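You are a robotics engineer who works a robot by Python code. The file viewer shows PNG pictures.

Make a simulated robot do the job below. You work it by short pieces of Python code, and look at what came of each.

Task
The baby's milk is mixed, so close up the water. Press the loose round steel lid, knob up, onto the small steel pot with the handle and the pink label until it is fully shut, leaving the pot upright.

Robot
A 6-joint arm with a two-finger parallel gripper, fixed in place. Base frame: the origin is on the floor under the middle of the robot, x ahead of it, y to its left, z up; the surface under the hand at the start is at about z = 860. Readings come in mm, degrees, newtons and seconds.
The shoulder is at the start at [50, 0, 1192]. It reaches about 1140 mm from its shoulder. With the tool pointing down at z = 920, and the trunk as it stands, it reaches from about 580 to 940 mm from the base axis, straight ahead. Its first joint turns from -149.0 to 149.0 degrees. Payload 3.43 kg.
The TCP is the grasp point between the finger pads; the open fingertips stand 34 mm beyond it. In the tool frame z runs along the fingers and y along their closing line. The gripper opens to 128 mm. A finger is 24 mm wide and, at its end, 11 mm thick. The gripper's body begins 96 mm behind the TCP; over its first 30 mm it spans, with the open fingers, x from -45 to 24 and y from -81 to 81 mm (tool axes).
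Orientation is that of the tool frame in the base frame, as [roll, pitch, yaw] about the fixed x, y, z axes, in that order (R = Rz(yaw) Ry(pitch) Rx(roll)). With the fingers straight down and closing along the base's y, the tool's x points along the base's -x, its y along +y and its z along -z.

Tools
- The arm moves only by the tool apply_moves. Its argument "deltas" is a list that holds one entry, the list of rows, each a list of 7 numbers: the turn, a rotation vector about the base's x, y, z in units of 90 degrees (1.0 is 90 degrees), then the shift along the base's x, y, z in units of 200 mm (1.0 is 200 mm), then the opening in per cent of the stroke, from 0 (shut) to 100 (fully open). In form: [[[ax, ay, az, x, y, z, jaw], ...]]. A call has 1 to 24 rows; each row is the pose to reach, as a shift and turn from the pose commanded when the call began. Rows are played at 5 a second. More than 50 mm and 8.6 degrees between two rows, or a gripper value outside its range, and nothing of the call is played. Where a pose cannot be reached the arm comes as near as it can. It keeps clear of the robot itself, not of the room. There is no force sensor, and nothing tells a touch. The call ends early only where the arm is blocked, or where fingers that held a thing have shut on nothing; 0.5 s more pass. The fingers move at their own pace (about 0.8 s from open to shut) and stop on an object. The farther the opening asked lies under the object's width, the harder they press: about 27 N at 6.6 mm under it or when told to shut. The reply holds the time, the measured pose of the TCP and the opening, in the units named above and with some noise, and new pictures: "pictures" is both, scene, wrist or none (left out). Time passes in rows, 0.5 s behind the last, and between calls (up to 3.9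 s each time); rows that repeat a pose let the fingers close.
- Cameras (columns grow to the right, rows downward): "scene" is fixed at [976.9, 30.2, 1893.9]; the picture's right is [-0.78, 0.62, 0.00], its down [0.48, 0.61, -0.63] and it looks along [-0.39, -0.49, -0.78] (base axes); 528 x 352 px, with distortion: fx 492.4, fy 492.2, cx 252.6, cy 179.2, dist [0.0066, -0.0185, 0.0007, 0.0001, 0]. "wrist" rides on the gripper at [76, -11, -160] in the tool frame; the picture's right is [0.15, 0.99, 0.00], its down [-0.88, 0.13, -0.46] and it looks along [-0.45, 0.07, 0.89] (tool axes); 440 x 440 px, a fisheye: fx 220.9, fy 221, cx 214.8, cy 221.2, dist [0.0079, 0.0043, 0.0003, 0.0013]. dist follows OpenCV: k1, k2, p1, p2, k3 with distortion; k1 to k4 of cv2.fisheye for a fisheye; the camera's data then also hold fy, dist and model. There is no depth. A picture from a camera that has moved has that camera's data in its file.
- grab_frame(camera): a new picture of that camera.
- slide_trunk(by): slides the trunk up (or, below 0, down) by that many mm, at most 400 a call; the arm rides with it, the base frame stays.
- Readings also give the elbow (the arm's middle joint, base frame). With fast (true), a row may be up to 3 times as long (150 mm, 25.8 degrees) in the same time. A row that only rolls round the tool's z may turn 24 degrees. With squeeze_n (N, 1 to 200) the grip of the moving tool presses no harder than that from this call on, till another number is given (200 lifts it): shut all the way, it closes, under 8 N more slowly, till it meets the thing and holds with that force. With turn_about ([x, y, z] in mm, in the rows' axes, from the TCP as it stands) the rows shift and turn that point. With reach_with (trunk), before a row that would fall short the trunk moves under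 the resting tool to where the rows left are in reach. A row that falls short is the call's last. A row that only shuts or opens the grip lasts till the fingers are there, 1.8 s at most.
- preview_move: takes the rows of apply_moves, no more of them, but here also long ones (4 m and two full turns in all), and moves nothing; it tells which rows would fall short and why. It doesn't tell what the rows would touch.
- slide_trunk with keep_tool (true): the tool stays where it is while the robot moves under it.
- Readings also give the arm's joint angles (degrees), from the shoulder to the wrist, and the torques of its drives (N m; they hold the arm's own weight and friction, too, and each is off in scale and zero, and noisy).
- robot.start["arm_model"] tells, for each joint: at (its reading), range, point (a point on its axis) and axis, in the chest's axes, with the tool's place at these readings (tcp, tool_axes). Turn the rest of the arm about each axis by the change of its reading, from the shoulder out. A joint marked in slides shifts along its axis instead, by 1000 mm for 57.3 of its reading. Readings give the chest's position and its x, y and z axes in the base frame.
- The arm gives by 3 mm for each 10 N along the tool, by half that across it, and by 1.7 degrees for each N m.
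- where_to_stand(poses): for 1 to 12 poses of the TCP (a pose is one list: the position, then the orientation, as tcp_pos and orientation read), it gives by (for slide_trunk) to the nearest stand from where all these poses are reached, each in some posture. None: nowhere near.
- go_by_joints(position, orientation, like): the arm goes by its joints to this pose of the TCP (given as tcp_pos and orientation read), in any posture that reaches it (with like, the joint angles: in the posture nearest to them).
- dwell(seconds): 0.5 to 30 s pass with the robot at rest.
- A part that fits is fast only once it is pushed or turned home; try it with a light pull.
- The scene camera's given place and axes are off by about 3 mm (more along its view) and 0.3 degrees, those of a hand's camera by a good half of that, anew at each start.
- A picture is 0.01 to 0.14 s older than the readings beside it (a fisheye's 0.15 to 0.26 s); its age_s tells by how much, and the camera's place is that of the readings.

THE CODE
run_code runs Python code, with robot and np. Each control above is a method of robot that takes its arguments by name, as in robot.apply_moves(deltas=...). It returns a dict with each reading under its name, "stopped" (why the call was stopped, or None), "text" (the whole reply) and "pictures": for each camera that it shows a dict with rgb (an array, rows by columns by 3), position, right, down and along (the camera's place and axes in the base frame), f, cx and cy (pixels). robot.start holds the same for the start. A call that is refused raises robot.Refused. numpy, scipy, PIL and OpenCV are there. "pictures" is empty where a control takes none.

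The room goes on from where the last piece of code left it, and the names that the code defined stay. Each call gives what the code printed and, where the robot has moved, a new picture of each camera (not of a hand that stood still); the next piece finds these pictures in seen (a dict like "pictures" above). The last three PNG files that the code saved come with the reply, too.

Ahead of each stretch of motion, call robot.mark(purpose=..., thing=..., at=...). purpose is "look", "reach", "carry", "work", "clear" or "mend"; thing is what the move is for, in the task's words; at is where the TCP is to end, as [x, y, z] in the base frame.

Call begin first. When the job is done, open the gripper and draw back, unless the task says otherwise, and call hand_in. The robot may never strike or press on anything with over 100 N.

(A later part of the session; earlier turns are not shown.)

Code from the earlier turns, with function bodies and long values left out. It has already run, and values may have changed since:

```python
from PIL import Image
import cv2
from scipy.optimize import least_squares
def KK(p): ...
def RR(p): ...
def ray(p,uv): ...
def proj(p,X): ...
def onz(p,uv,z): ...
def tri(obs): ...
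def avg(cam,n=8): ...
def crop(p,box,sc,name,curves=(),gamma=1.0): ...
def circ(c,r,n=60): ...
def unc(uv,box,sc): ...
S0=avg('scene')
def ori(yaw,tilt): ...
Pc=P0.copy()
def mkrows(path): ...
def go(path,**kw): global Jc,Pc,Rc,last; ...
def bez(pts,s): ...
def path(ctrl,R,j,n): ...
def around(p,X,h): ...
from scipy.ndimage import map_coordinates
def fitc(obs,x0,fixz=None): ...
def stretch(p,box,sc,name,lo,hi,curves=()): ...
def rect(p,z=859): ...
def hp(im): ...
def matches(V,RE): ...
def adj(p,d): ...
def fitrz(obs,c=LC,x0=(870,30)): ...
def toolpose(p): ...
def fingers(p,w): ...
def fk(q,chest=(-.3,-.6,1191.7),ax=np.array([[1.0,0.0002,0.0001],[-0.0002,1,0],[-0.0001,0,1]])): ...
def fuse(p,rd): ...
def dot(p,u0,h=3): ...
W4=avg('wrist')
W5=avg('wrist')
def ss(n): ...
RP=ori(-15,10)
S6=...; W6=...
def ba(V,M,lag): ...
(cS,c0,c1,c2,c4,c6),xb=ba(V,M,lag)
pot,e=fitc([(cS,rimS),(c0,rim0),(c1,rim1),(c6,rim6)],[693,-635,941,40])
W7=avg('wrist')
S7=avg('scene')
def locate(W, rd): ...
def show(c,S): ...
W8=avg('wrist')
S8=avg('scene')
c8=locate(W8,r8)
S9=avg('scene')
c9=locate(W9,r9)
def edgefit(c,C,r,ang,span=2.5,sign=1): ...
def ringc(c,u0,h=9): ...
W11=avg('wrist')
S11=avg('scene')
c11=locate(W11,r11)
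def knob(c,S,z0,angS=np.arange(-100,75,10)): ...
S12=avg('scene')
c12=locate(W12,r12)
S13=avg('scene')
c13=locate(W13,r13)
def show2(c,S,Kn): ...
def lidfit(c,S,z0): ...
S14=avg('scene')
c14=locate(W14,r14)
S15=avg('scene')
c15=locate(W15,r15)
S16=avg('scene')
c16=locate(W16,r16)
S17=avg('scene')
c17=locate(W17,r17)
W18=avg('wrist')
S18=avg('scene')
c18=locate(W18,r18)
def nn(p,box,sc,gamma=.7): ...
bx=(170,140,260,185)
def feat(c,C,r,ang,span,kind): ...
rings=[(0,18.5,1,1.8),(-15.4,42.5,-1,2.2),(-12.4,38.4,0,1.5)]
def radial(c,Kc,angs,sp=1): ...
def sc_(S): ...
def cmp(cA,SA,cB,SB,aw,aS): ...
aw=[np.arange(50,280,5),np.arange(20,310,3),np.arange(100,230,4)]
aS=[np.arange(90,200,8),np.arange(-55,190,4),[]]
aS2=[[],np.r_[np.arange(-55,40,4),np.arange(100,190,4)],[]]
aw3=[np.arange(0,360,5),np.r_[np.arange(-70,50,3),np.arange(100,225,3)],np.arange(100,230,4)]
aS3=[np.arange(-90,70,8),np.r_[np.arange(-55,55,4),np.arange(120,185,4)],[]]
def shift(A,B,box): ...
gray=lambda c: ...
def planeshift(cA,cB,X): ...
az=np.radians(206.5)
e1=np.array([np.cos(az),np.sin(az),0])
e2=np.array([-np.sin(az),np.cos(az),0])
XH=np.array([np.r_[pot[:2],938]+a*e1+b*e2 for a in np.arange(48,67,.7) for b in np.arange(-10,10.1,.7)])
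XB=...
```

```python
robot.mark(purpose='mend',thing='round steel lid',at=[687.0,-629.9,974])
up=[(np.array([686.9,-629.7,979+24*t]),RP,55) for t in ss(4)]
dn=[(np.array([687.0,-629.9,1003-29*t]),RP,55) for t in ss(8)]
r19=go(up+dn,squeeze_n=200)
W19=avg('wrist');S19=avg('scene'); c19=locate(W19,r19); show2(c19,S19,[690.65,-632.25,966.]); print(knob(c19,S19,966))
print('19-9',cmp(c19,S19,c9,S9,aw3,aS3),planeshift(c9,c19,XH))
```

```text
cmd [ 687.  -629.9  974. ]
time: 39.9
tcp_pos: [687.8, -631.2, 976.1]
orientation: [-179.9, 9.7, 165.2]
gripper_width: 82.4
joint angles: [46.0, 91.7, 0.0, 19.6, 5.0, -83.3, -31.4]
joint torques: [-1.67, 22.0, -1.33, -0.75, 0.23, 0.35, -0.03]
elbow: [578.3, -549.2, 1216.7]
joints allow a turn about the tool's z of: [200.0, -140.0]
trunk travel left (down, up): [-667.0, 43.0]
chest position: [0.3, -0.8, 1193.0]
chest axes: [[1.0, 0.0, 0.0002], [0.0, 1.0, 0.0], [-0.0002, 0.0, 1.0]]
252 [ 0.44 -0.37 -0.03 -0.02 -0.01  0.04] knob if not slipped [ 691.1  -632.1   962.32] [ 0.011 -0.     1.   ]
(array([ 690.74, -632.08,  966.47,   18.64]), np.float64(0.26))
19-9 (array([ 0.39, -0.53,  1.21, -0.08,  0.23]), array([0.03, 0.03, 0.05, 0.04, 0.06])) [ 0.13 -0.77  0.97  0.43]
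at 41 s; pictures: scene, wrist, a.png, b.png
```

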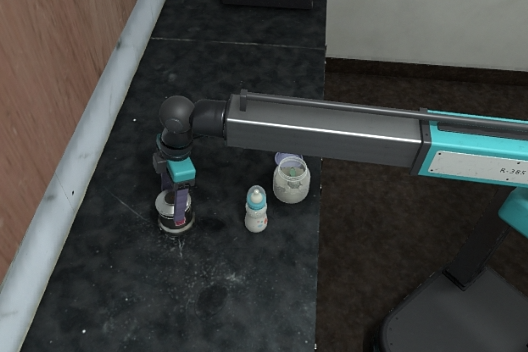

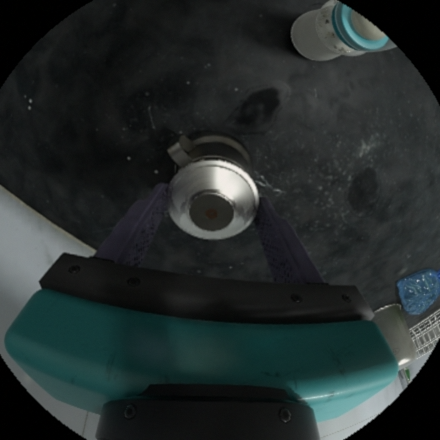

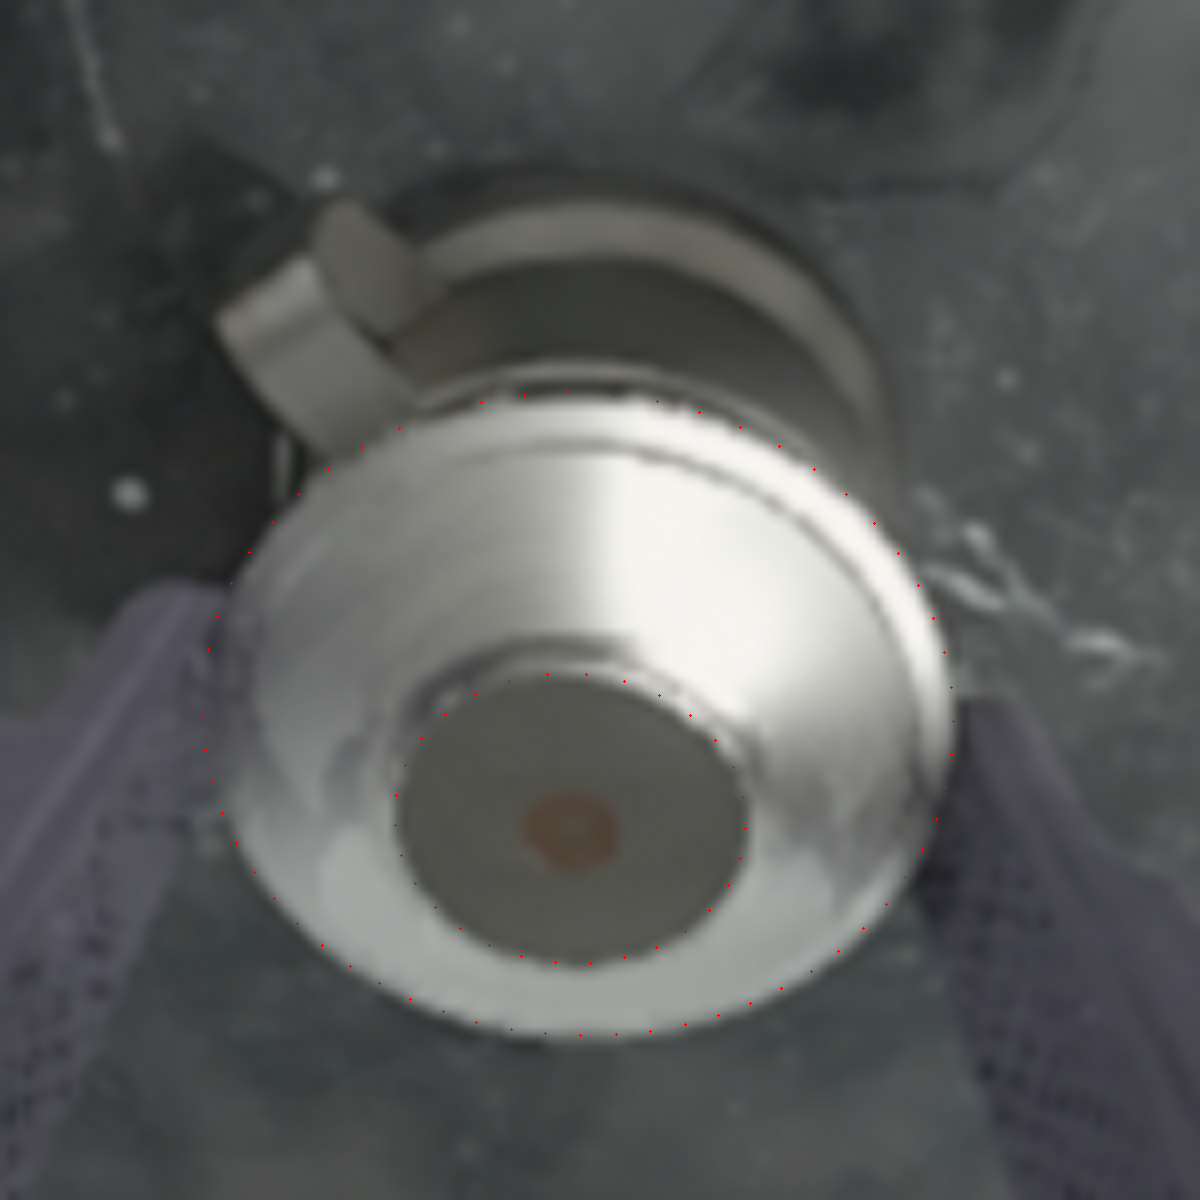

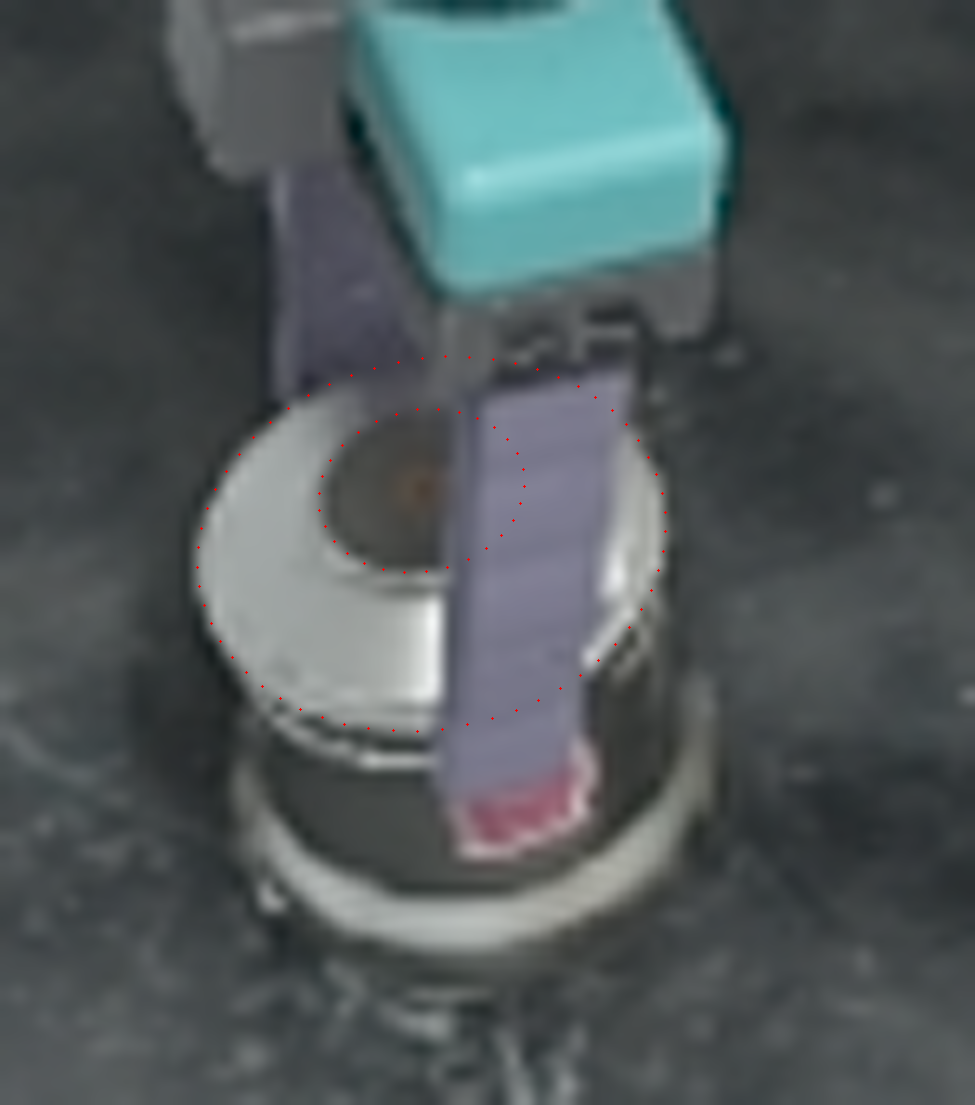

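```python
PK=np.array([694.6,-632.0,1011.])
robot.mark(purpose='reach',thing='knob of the round steel lid',at=PK.tolist())
p0=Pc.copy()
rows=[(p0,RP,76)]
for t,j in zip(ss(7),[76,76,76,76,40,0,0]): rows.append((bez([p0,p0+[0,0,28],PK],t),RP,j))
r20=go(rows)
W20=avg('wrist');S20=avg('scene'); c20=locate(W20,r20); d20=cmp(c20,S20,c15,S15,aw,aS); print('20-15',d20)
if r20['stopped'] is None and abs(d20[0][3:]).max()<1 and d20[0][2]<2:
    robot.mark(purpose='work',thing='round steel lid',at=[695,-632,1000])
    r21=go(path([[694.6,-632.,1000],[696.4,-633.5,970]],RP,0,11))
    W21=avg('wrist');S21=avg('scene'); c21=locate(W21,r21); print('21-15',cmp(c21,S21,c15,S15,aw,aS)); show2(c21,S21,[690.65,-632.25,965.])
```

```text
cmd [ 694.6 -632.  1011. ]
time: 43.4
tcp_pos: [695.9, -632.2, 1011.1]
orientation: [-179.9, 9.8, 165.2]
gripper_width: 0.0
joint angles: [45.8, 94.0, 0.0, 20.0, 4.9, -85.6, -31.0]
joint torques: [-0.34, 24.35, -1.53, 1.15, 0.12, 0.21, -0.24]
elbow: [583.1, -550.4, 1247.7]
joints allow a turn about the tool's z of: [200.0, -140.0]
trunk travel left (down, up): [-667.0, 43.0]
chest position: [0.5, -0.8, 1192.9]
chest axes: [[1.0, 0.0, 0.0001], [0.0, 1.0, 0.0], [-0.0001, 0.0, 1.0]]
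281 [-0.02 -0.02  0.25 -0.06  0.02  0.02] knob if not slipped [ 697.87 -634.21  997.77] [ 0.011 -0.     1.   ]
20-15 (array([ 0.48, -0.47,  1.42, -0.02, -0.02]), array([0.03, 0.03, 0.06, 0.07, 0.06]))
cmd [ 696.4 -633.5  970. ]
time: 46.4
tcp_pos: [696.2, -633.2, 1002.1]
orientation: [-179.8, 10.0, 165.2]
gripper_width: 0.4
joint angles: [45.8, 93.4, 0.0, 20.1, 5.0, -84.8, -31.1]
joint torques: [-0.67, 19.33, -0.32, 1.3, -0.18, 0.18, -0.29]
elbow: [587.3, -551.3, 1239.2]
joints allow a turn about the tool's z of: [200.0, -140.0]
trunk travel left (down, up): [-668.0, 42.0]
chest position: [0.1, 0.5, 1192.2]
chest axes: [[1.0, 0.0, 0.0006], [0.0, 1.0, -0.0005], [-0.0006, 0.0005, 1.0]]
stopped in row 10: the arm was blocked; the commanded pose is now the measured one
275 [-0.15  0.94  0.11 -0.11 -0.02 -0.02] knob if not slipped [ 700.48 -635.86  989.14] [0.009 0.    1.   ]
21-15 (array([ 0.74, -0.9 ,  1.19, -0.02, -0.04]), array([0.03, 0.02, 0.05, 0.06, 0.05]))
at 47 s; pictures: scene, wrist, a.png, b.png
```

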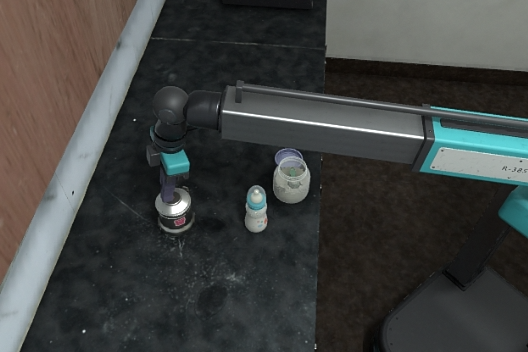

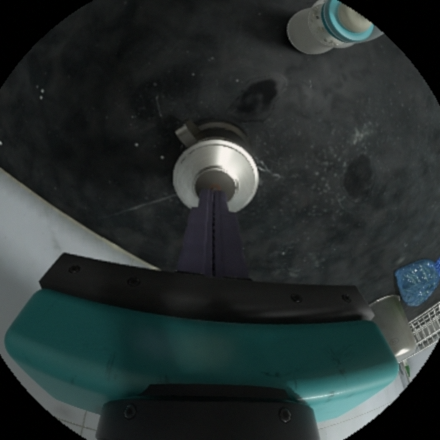

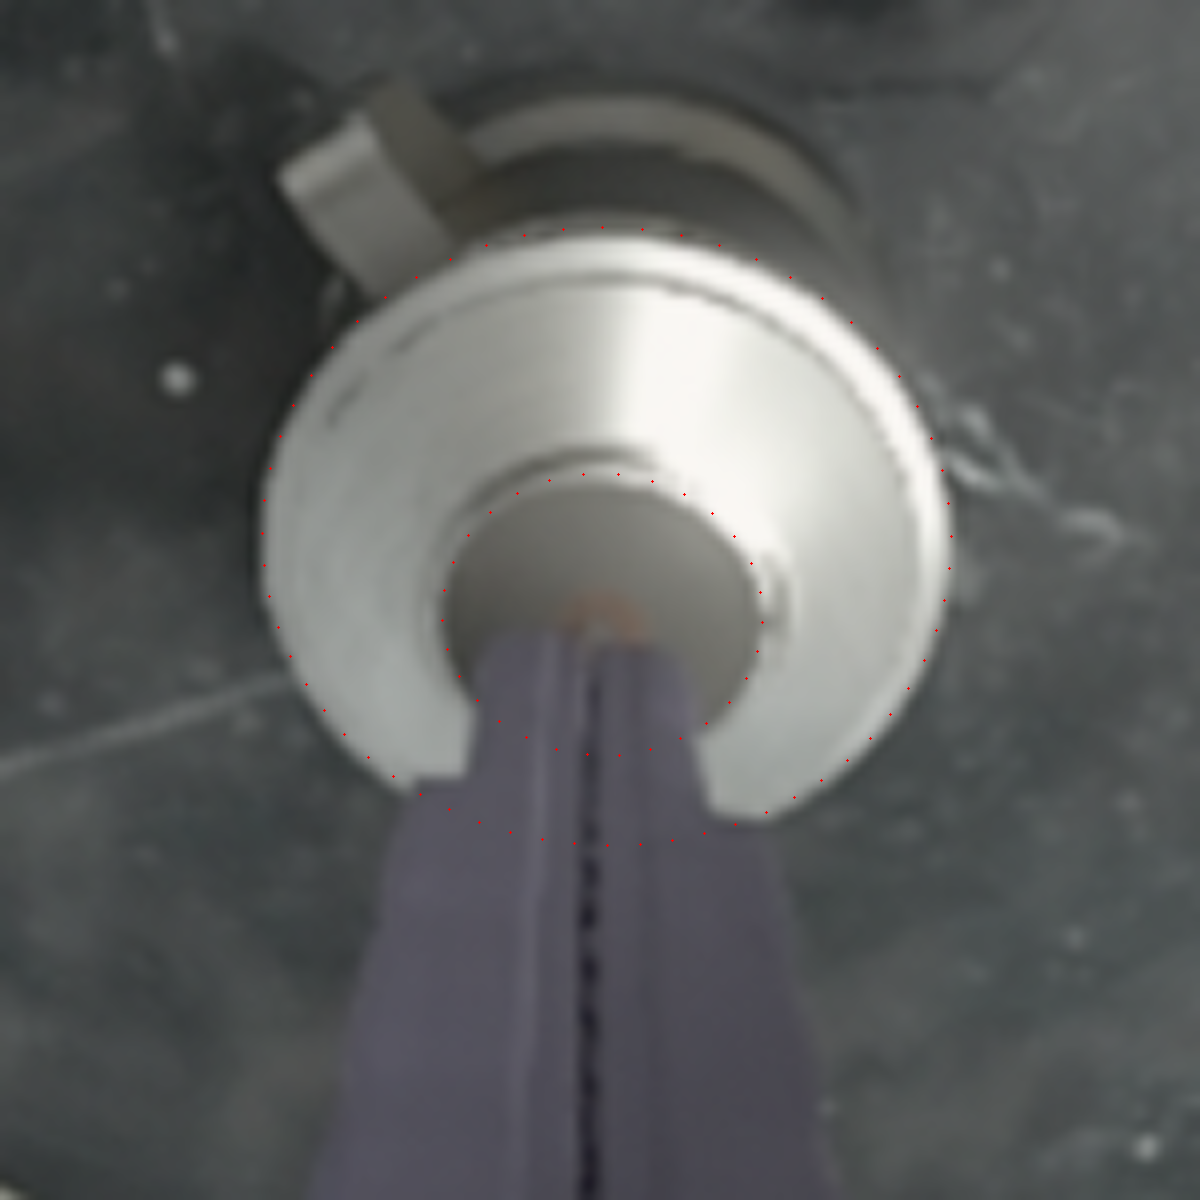

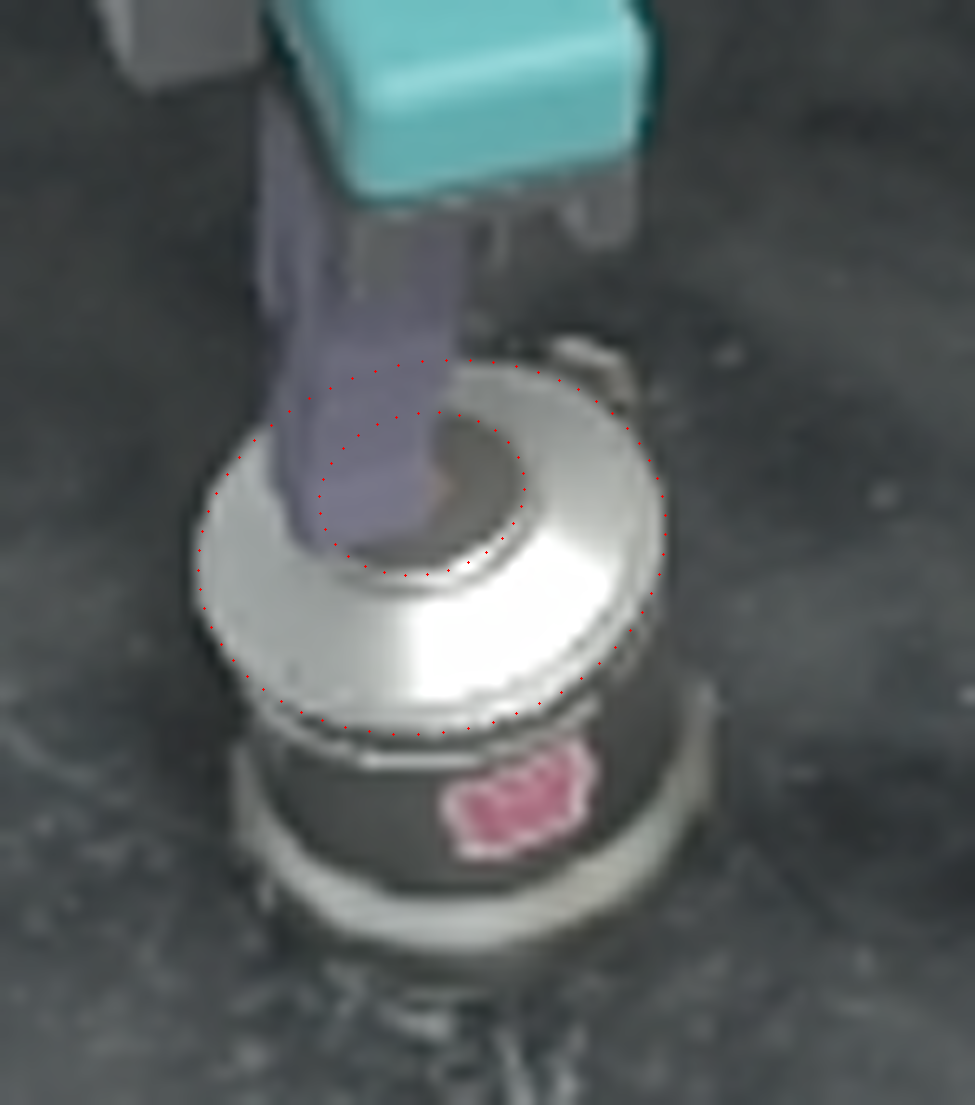

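```python
r22=robot.dwell(seconds=0.5); print(r22['text'])
W22=avg('wrist');S22=avg('scene'); c22=locate(W22,r22); print('22-15',cmp(c22,S22,c15,S15,aw,aS)); print('22-20',cmp(c22,S22,c20,S20,aw,aS))
print('handle',planeshift(c15,c22,XH),planeshift(c15,c21,XH),planeshift(c15,c20,XH),planeshift(c15,c13,XH))
for nm,S in (('13',S13),('20',S20),('21',S21),('22',S22)): print(nm,'pot',shift(S15,S,(160,220,194,235)),'lid',shift(S15,S,(176,190,194,211)))
Image.fromarray(np.vstack([np.hstack([crop(S,(150,182,200,230),12,None,gamma=.7) for S in row]) for row in ((S13,S15),(S20,S22))])).save('c.png')
```

```text
time: 47.6
tcp_pos: [696.5, -633.5, 1002.1]
orientation: [-179.7, 9.9, 165.2]
gripper_width: 0.0
joint angles: [45.7, 93.4, 0.0, 20.1, 4.9, -84.8, -31.0]
joint torques: [-0.24, 21.49, -1.36, 1.44, 0.03, 0.36, -0.06]
elbow: [587.1, -552.2, 1239.3]
trunk travel left (down, up): [-668.0, 42.0]
chest position: [0.5, 0.1, 1192.3]
chest axes: [[1.0, 0.0, 0.0003], [0.0, 1.0, -0.0002], [-0.0003, 0.0002, 1.0]]
273 [-0.6   0.47 -0.07 -0.05 -0.04 -0.03] knob if not slipped [ 700.57 -635.89  989.12] [0.009 0.001 1.   ]
22-15 (array([ 0.76, -0.89,  1.19, -0.02, -0.02]), array([0.03, 0.03, 0.06, 0.06, 0.06]))
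22-20 (array([ 0.23, -0.4 , -0.15, -0.06, -0.  ]), array([0.03, 0.02, 0.05, 0.05, 0.05]))
handle [ 0.34 -1.17  0.99  0.41] [ 0.31 -1.15  0.99  0.21] [ 0.26 -0.55  1.02  0.07] [ 0.21 -0.02  1.04  0.34]
13 pot [-0.01 -0.01  1.    0.17] lid [-0.04 -0.34  1.    0.09]
20 pot [-0.18 -0.2   0.99  0.28] lid [-0.37 -0.46  1.   -0.32]
21 pot [-0.37 -0.24  0.99  0.73] lid [-0.51 -0.43  1.    0.33]
22 pot [-0.37 -0.23  0.99  0.71] lid [-0.51 -0.43  1.    0.31]
at 48 s; pictures: scene, wrist, c.png
```

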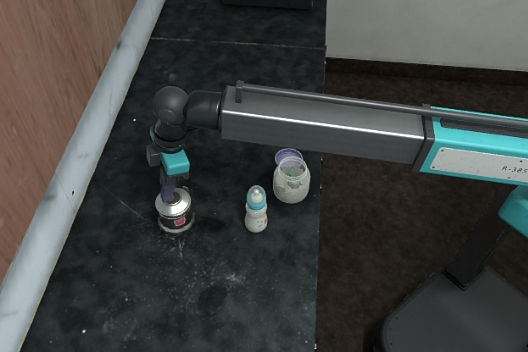

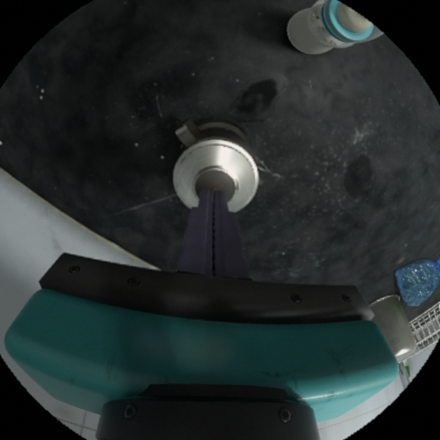

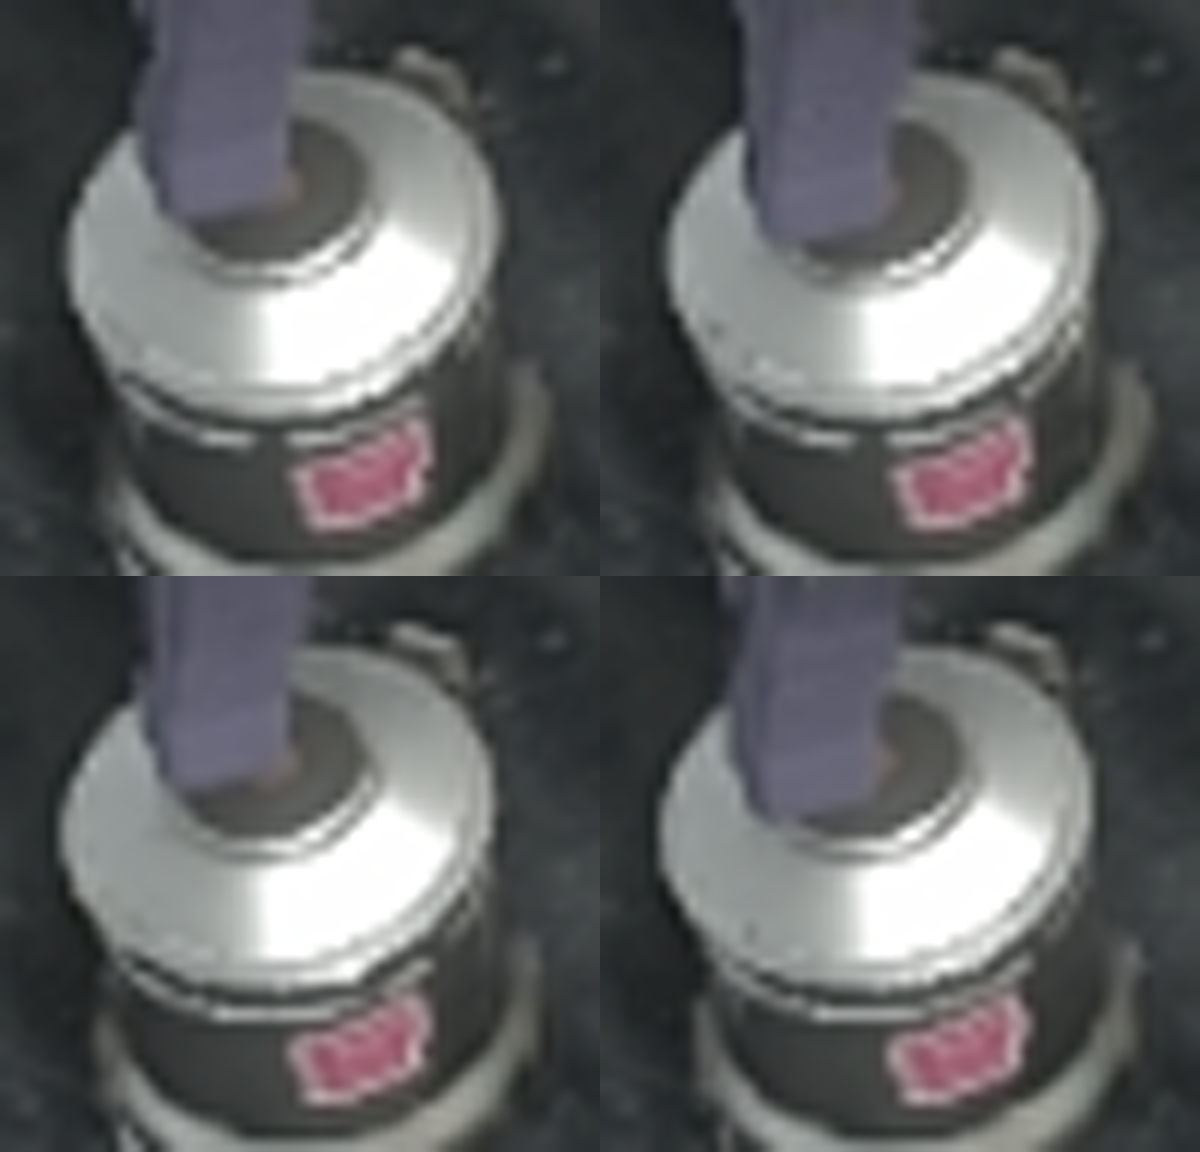

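```python
Pc=np.array([696.4,-633.4,1000.5]); Rc=RP; Jc=0
robot.mark(purpose='work',thing='round steel lid',at=[696.4,-633.4,1000.7])
r23=go(path([[696.6,-633.6,989]],RP,0,7))
W23=avg('wrist');S23=avg('scene'); c23=locate(W23,r23); print('23-15',cmp(c23,S23,c15,S15,aw,aS),planeshift(c15,c23,XH))
```

```text
cmd [ 696.6 -633.6  989. ]
time: 49.0
tcp_pos: [696.3, -633.3, 1002.0]
orientation: [-179.7, 10.2, 165.2]
gripper_width: 0.0
joint angles: [45.7, 93.3, 0.0, 20.1, 5.1, -84.4, -31.1]
joint torques: [-0.05, 4.3, -1.25, 0.03, -0.51, -0.52, -0.13]
elbow: [587.9, -553.0, 1235.6]
joints allow a turn about the tool's z of: [200.0, -140.0]
trunk travel left (down, up): [-668.0, 42.0]
chest position: [-2.0, 1.8, 1193.3]
chest axes: [[1.0, 0.0, 0.0017], [0.0, 1.0, -0.0014], [-0.0017, 0.0014, 1.0]]
265 [-0.34 -0.17 -1.1  -0.06 -0.01 -0.  ] knob if not slipped [ 700.37 -635.76  988.97] [0.003 0.004 1.   ]
23-15 (array([ 0.71, -0.85,  1.15,  0.05,  0.03]), array([0.03, 0.02, 0.05, 0.05, 0.05])) [ 0.31 -1.1   1.02  1.03]
at 49 s; pictures: scene, wrist
```

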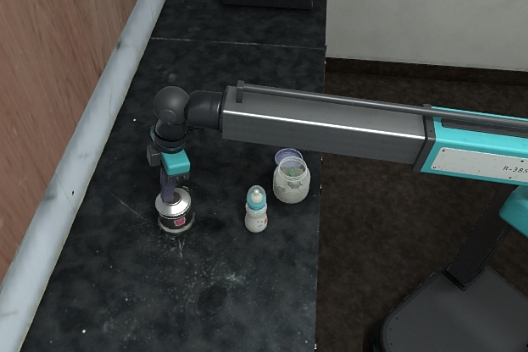

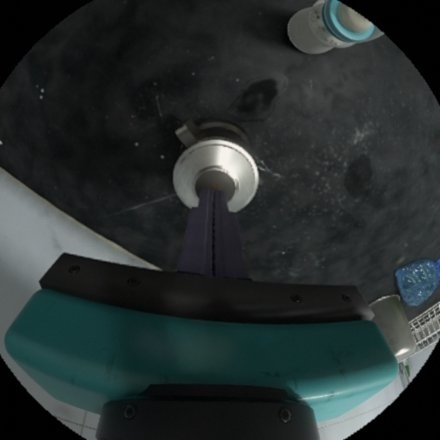

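```python
PT=np.array([686.9,-629.2,975.])
robot.mark(purpose='mend',thing='round steel lid',at=PT.tolist())
pth=path([[696.2,-633.2,1002],[695.5,-632.8,1010]],RP,0,5)
pth=[(p,R,76 if i>=3 else 0) for i,(p,R,j) in enumerate(pth)]
r24=go(pth)
if r24['gripper_width']>94:
    r25=go(path([[687.5,-629.5,1000],PT],RP,76,6)+[(PT,RP,55)],squeeze_n=200)
    W25=avg('wrist');S25=avg('scene'); c25=locate(W25,r25); show2(c25,S25,[691.2,-632.3,966.1]); print(knob(c25,S25,966))
    print('25-9',cmp(c25,S25,c9,S9,aw3,aS3),planeshift(c9,c25,XH),planeshift(c9,c25,XB),shift(S6,S25,(160,224,194,235)))
```

```text
cmd [ 695.5 -632.8 1010. ]
time: 51.1
tcp_pos: [696.6, -633.6, 1010.2]
orientation: [-179.8, 10.0, 165.2]
gripper_width: 97.7
joint angles: [45.8, 94.0, 0.0, 20.0, 5.0, -85.3, -31.0]
joint torques: [0.13, 22.84, -1.19, 0.99, 0.04, 0.3, -0.09]
elbow: [583.1, -549.1, 1246.3]
joints allow a turn about the tool's z of: [200.0, -140.0]
trunk travel left (down, up): [-668.0, 42.0]
chest position: [0.4, 0.5, 1191.5]
chest axes: [[1.0, 0.0, 0.0001], [0.0, 1.0, 0.0], [-0.0001, 0.0, 1.0]]
cmd [ 686.9 -629.2  975. ]
time: 53.6
tcp_pos: [688.1, -631.5, 975.1]
orientation: [-179.8, 10.0, 165.2]
gripper_width: 82.6
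joint angles: [46.0, 91.7, 0.0, 19.5, 5.1, -83.0, -31.5]
joint torques: [0.04, 23.34, -0.86, 0.13, 0.06, 0.23, -0.09]
elbow: [578.9, -547.3, 1217.5]
joints allow a turn about the tool's z of: [200.0, -140.0]
trunk travel left (down, up): [-668.0, 42.0]
chest position: [0.5, 0.5, 1191.5]
chest axes: [[1.0, 0.0, 0.0001], [0.0, 1.0, 0.0], [-0.0001, 0.0, 1.0]]
252 [-0.02 -0.2   0.3  -0.03  0.02 -0.01] knob if not slipped [ 691.27 -632.22  962.17] [0.006 0.002 1.   ]
(array([ 690.84, -632.17,  966.62,   18.65]), np.float64(0.26))
25-9 (array([ 0.57, -0.68,  1.24, -0.04,  0.11]), array([0.03, 0.03, 0.05, 0.05, 0.06])) [ 0.42 -0.92  0.95  0.62] [ 0.31 -0.86  1.08 -2.7 ] [-0.25 -0.13  1.03 -0.01]
at 54 s; pictures: scene, wrist, a.png, b.png
```

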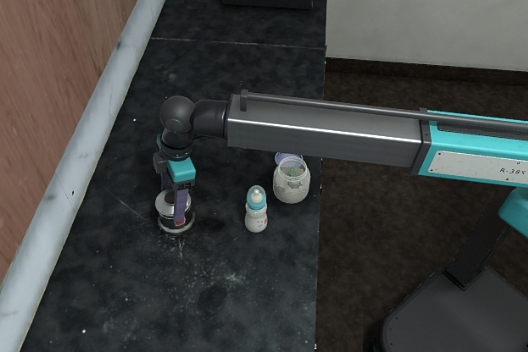

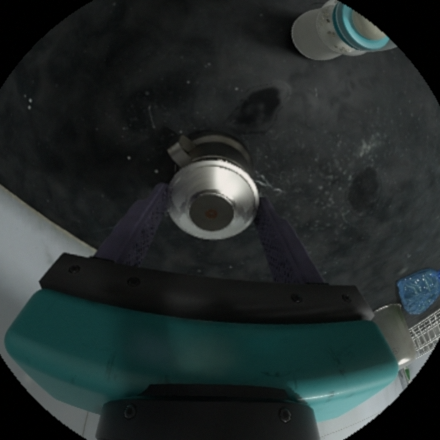

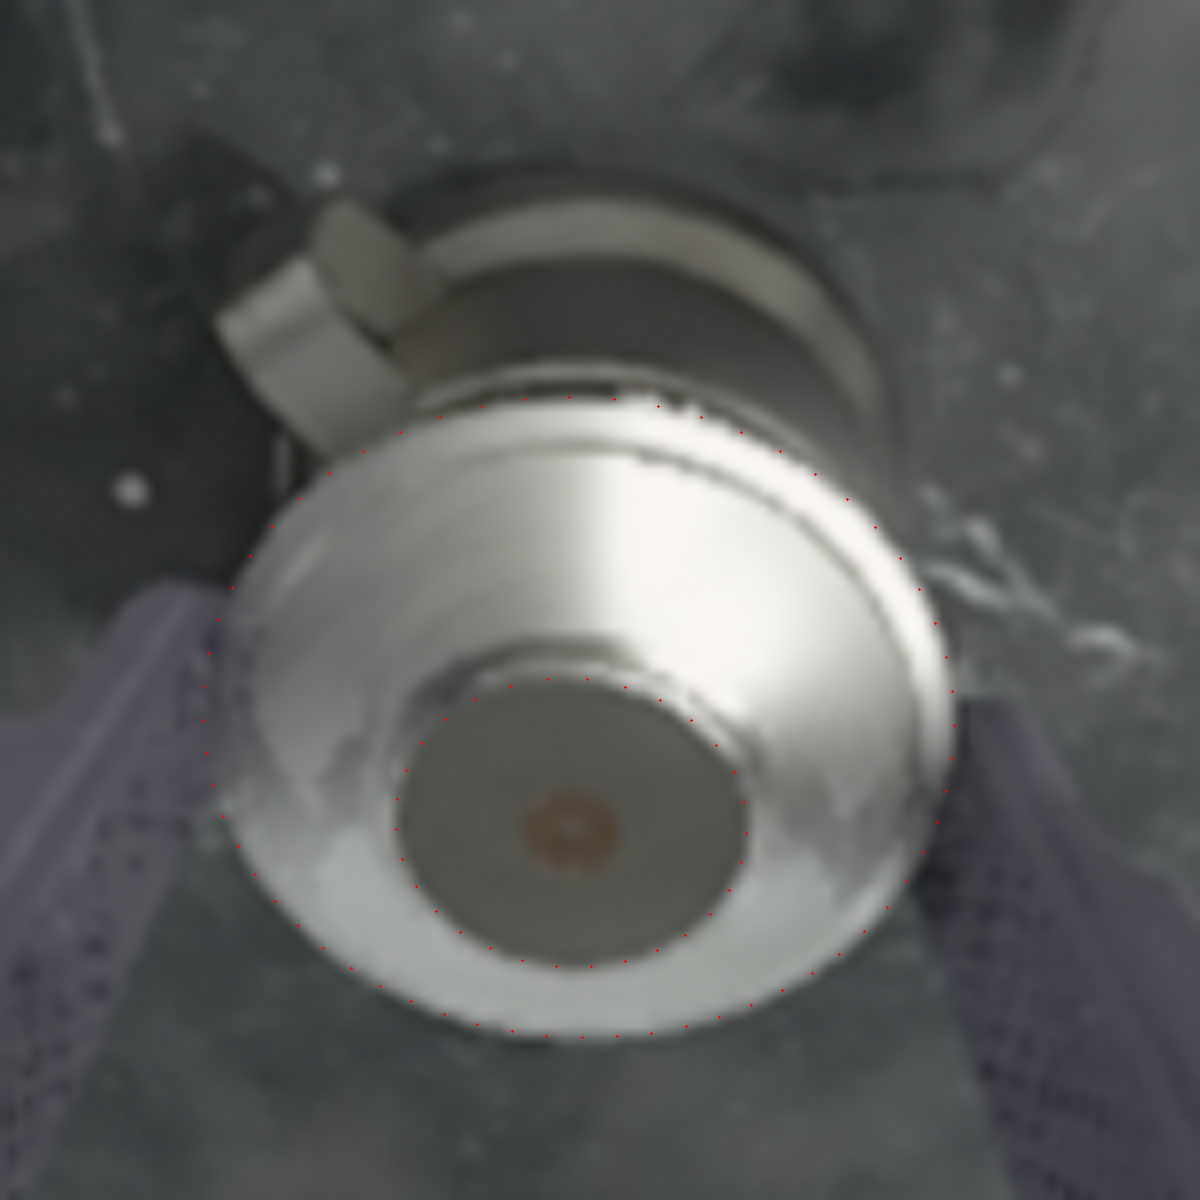

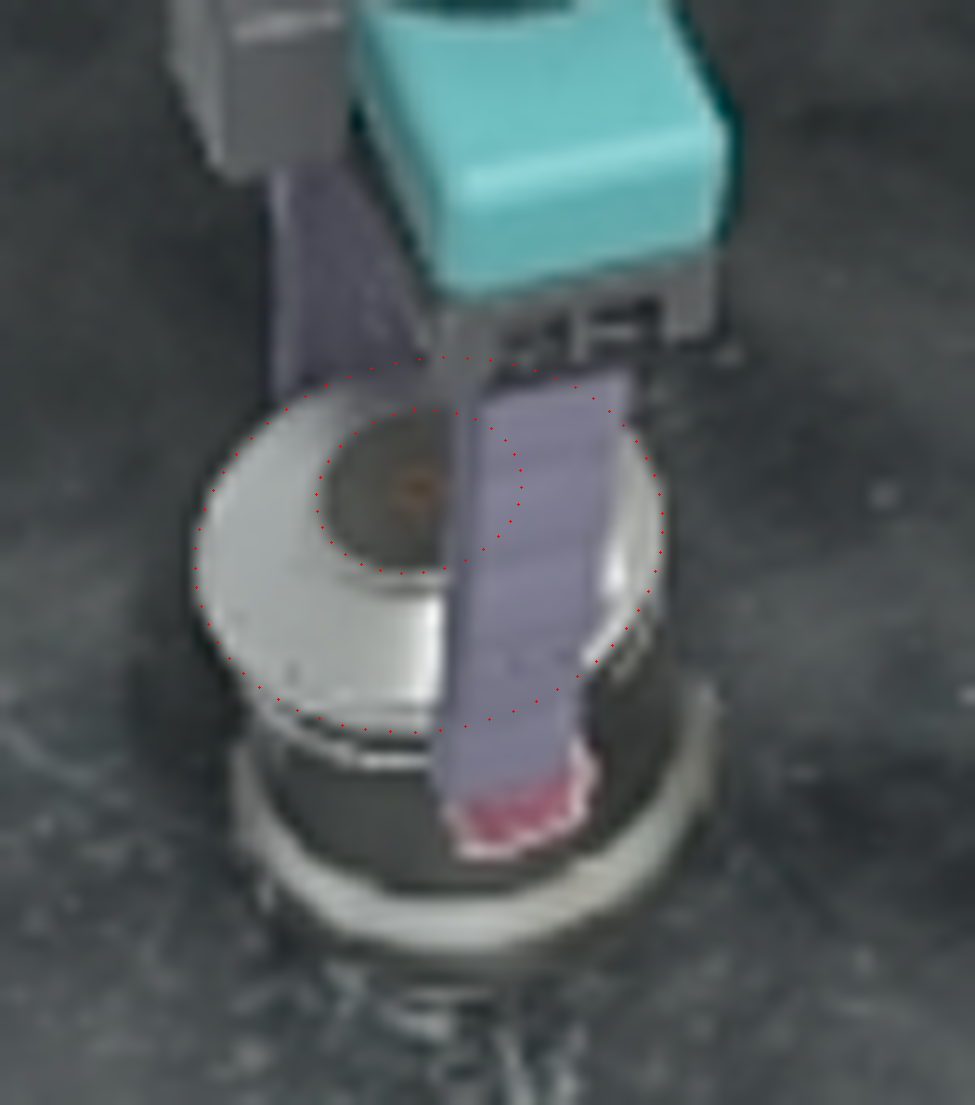

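```python
robot.mark(purpose='mend',thing='round steel lid',at=[686.8,-629.3,974])
up=[(np.array([686.9,-629.2,975+30*t]),RP,55) for t in ss(6)]
zs=[1003,997,989,982,977.5,974.5,971.5,968.5,966,964.6,964]
dn=[(np.array([686.8,-629.3-.02*max(0,975-z),z]),RP,55) for z in zs]
r26=go(up+dn)
W26=avg('wrist');S26=avg('scene'); c26=locate(W26,r26); show2(c26,S26,[690.9,-632.4,965]); print(knob(c26,S26,965))
print('26-9',cmp(c26,S26,c9,S9,aw3,aS3),planeshift(c9,c26,XH),planeshift(c9,c26,XB),shift(S6,S26,(160,224,194,235)))
```

```text
cmd [ 686.8 -629.5  964. ]
time: 57.1
tcp_pos: [687.5, -630.3, 972.1]
orientation: [-179.7, 10.4, 165.2]
gripper_width: 82.6
joint angles: [46.1, 91.5, 0.0, 19.5, 5.2, -82.5, -31.6]
joint torques: [0.6, 8.56, -0.56, -1.99, -0.37, -0.53, -0.24]
elbow: [578.1, -545.6, 1211.6]
joints allow a turn about the tool's z of: [200.0, -140.0]
trunk travel left (down, up): [-668.0, 42.0]
chest position: [-1.3, 0.8, 1192.6]
chest axes: [[1.0, 0.0, 0.0011], [0.0, 1.0, -0.0009], [-0.0011, 0.0009, 1.0]]
245 [ 0.41  0.28 -1.1  -0.08 -0.03  0.01] knob if not slipped [ 690.85 -632.39  960.92] [0.001 0.004 1.   ]
(array([ 690.44, -632.39,  965.37,   18.69]), np.float64(0.28))
26-9 (array([ 0.22, -0.88,  0.04,  0.  , -0.04]), array([0.03, 0.02, 0.04, 0.04, 0.05])) [ 0.27 -0.94  0.93  1.88] [ 0.31 -0.83  1.09 -2.08] [-0.25 -0.12  1.03 -0.15]
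at 57 s; pictures: scene, wrist, a.png, b.png
```

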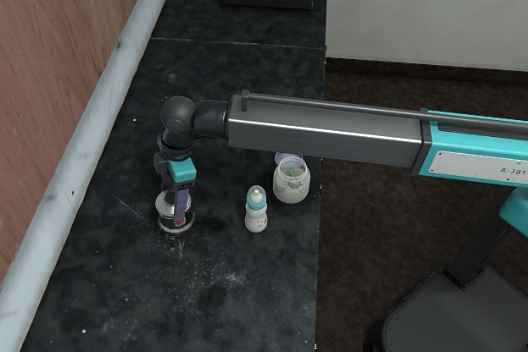

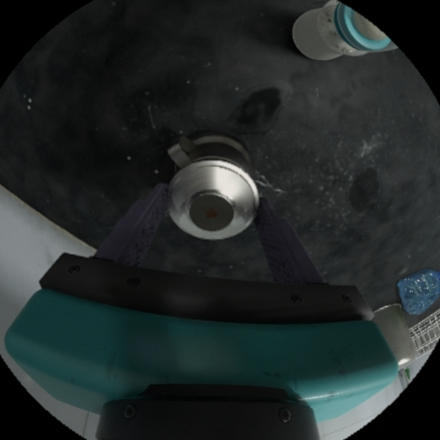

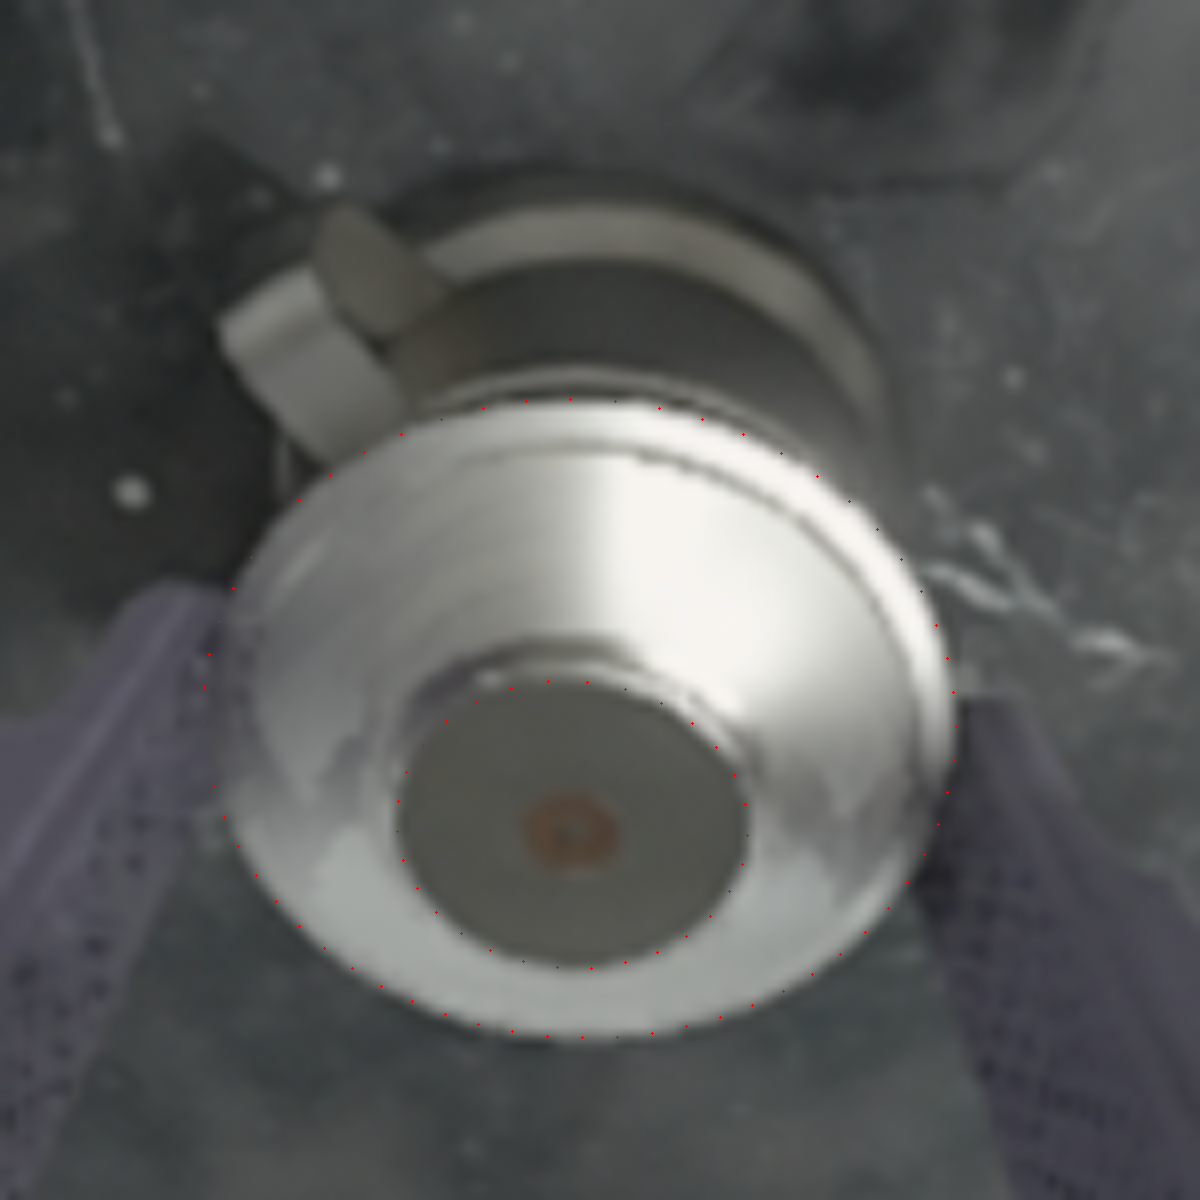

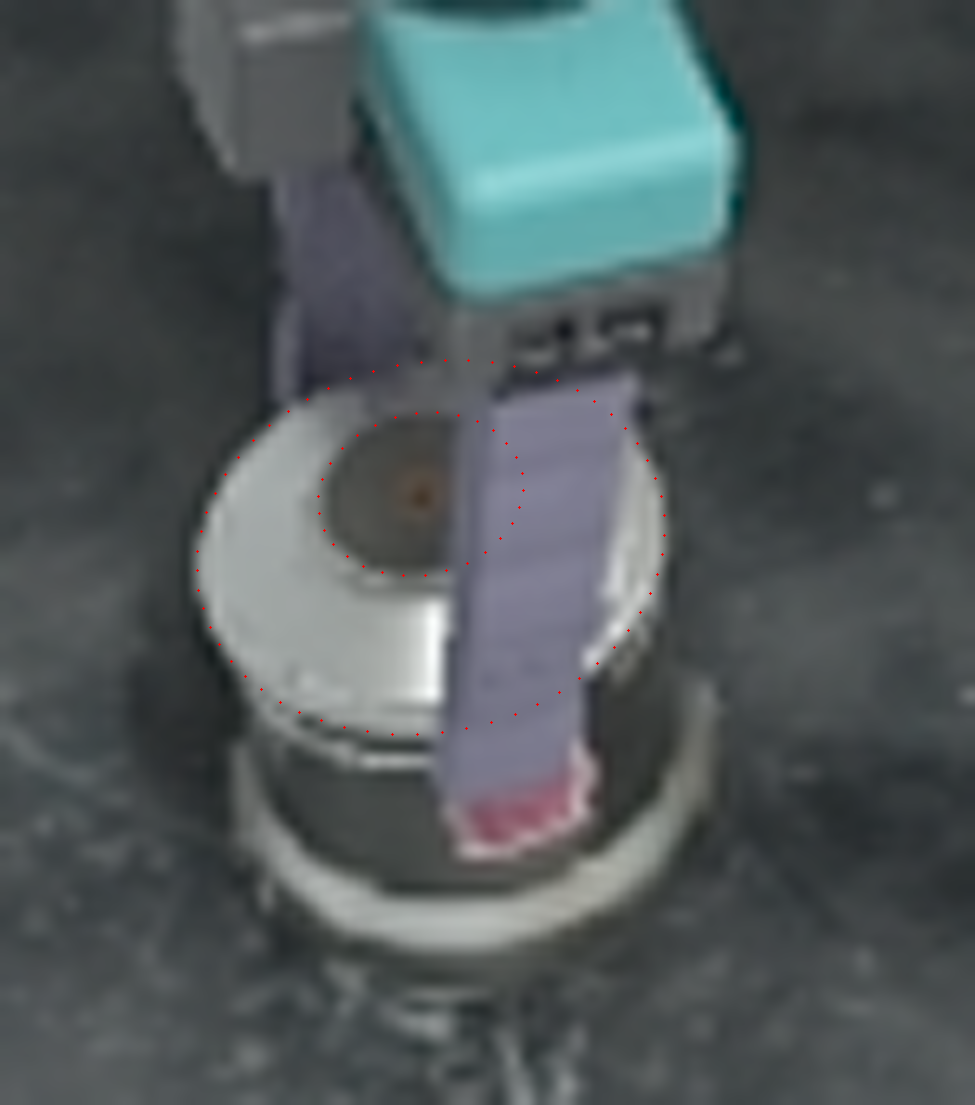

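```python
robot.mark(purpose='clear',thing='round steel lid',at=[686.6,-629.4,974])
PE=np.array([686.6,-629.4,972.])
r27=go(path([PE],RP,55,5)+[(PE,RP,85)])
W27=avg('wrist');S27=avg('scene'); c27=locate(W27,r27); show2(c27,S27,[690.7,-632.4,965.2]); print(knob(c27,S27,965))
print('27-9',cmp(c27,S27,c9,S9,aw3,aS3),planeshift(c9,c27,XH),planeshift(c9,c27,XB),shift(S6,S27,(160,224,194,235)))
```

```text
cmd [ 686.6 -629.4  972. ]
time: 58.9
tcp_pos: [687.3, -630.4, 972.4]
orientation: [-179.8, 10.3, 165.2]
gripper_width: 108.7
joint angles: [46.1, 91.5, 0.0, 19.4, 5.2, -82.6, -31.6]
joint torques: [0.27, 24.38, -0.9, 0.17, 0.14, 0.09, -0.15]
elbow: [576.2, -546.5, 1215.5]
joints allow a turn about the tool's z of: [200.0, -140.0]
trunk travel left (down, up): [-668.0, 42.0]
chest position: [-0.3, -0.6, 1192.6]
chest axes: [[1.0, 0.0, 0.0002], [0.0, 1.0, -0.0001], [-0.0002, 0.0001, 1.0]]
220 [ 0.14  0.15  0.03 -0.02  0.    0.01] knob if not slipped [ 690.59 -632.3   959.83] [0.002 0.004 1.   ]
(array([ 690.66, -632.36,  965.3 ,   18.66]), np.float64(0.33))
27-9 (array([ 0.2 , -0.82,  0.14, -0.12, -0.04]), array([0.02, 0.02, 0.03, 0.03, 0.04])) [ 0.26 -0.91  0.93  1.68] [ 0.17 -0.8   1.03 -0.53] [-0.23 -0.12  1.04 -0.11]
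at 59 s; pictures: scene, wrist, a.png, b.png
```

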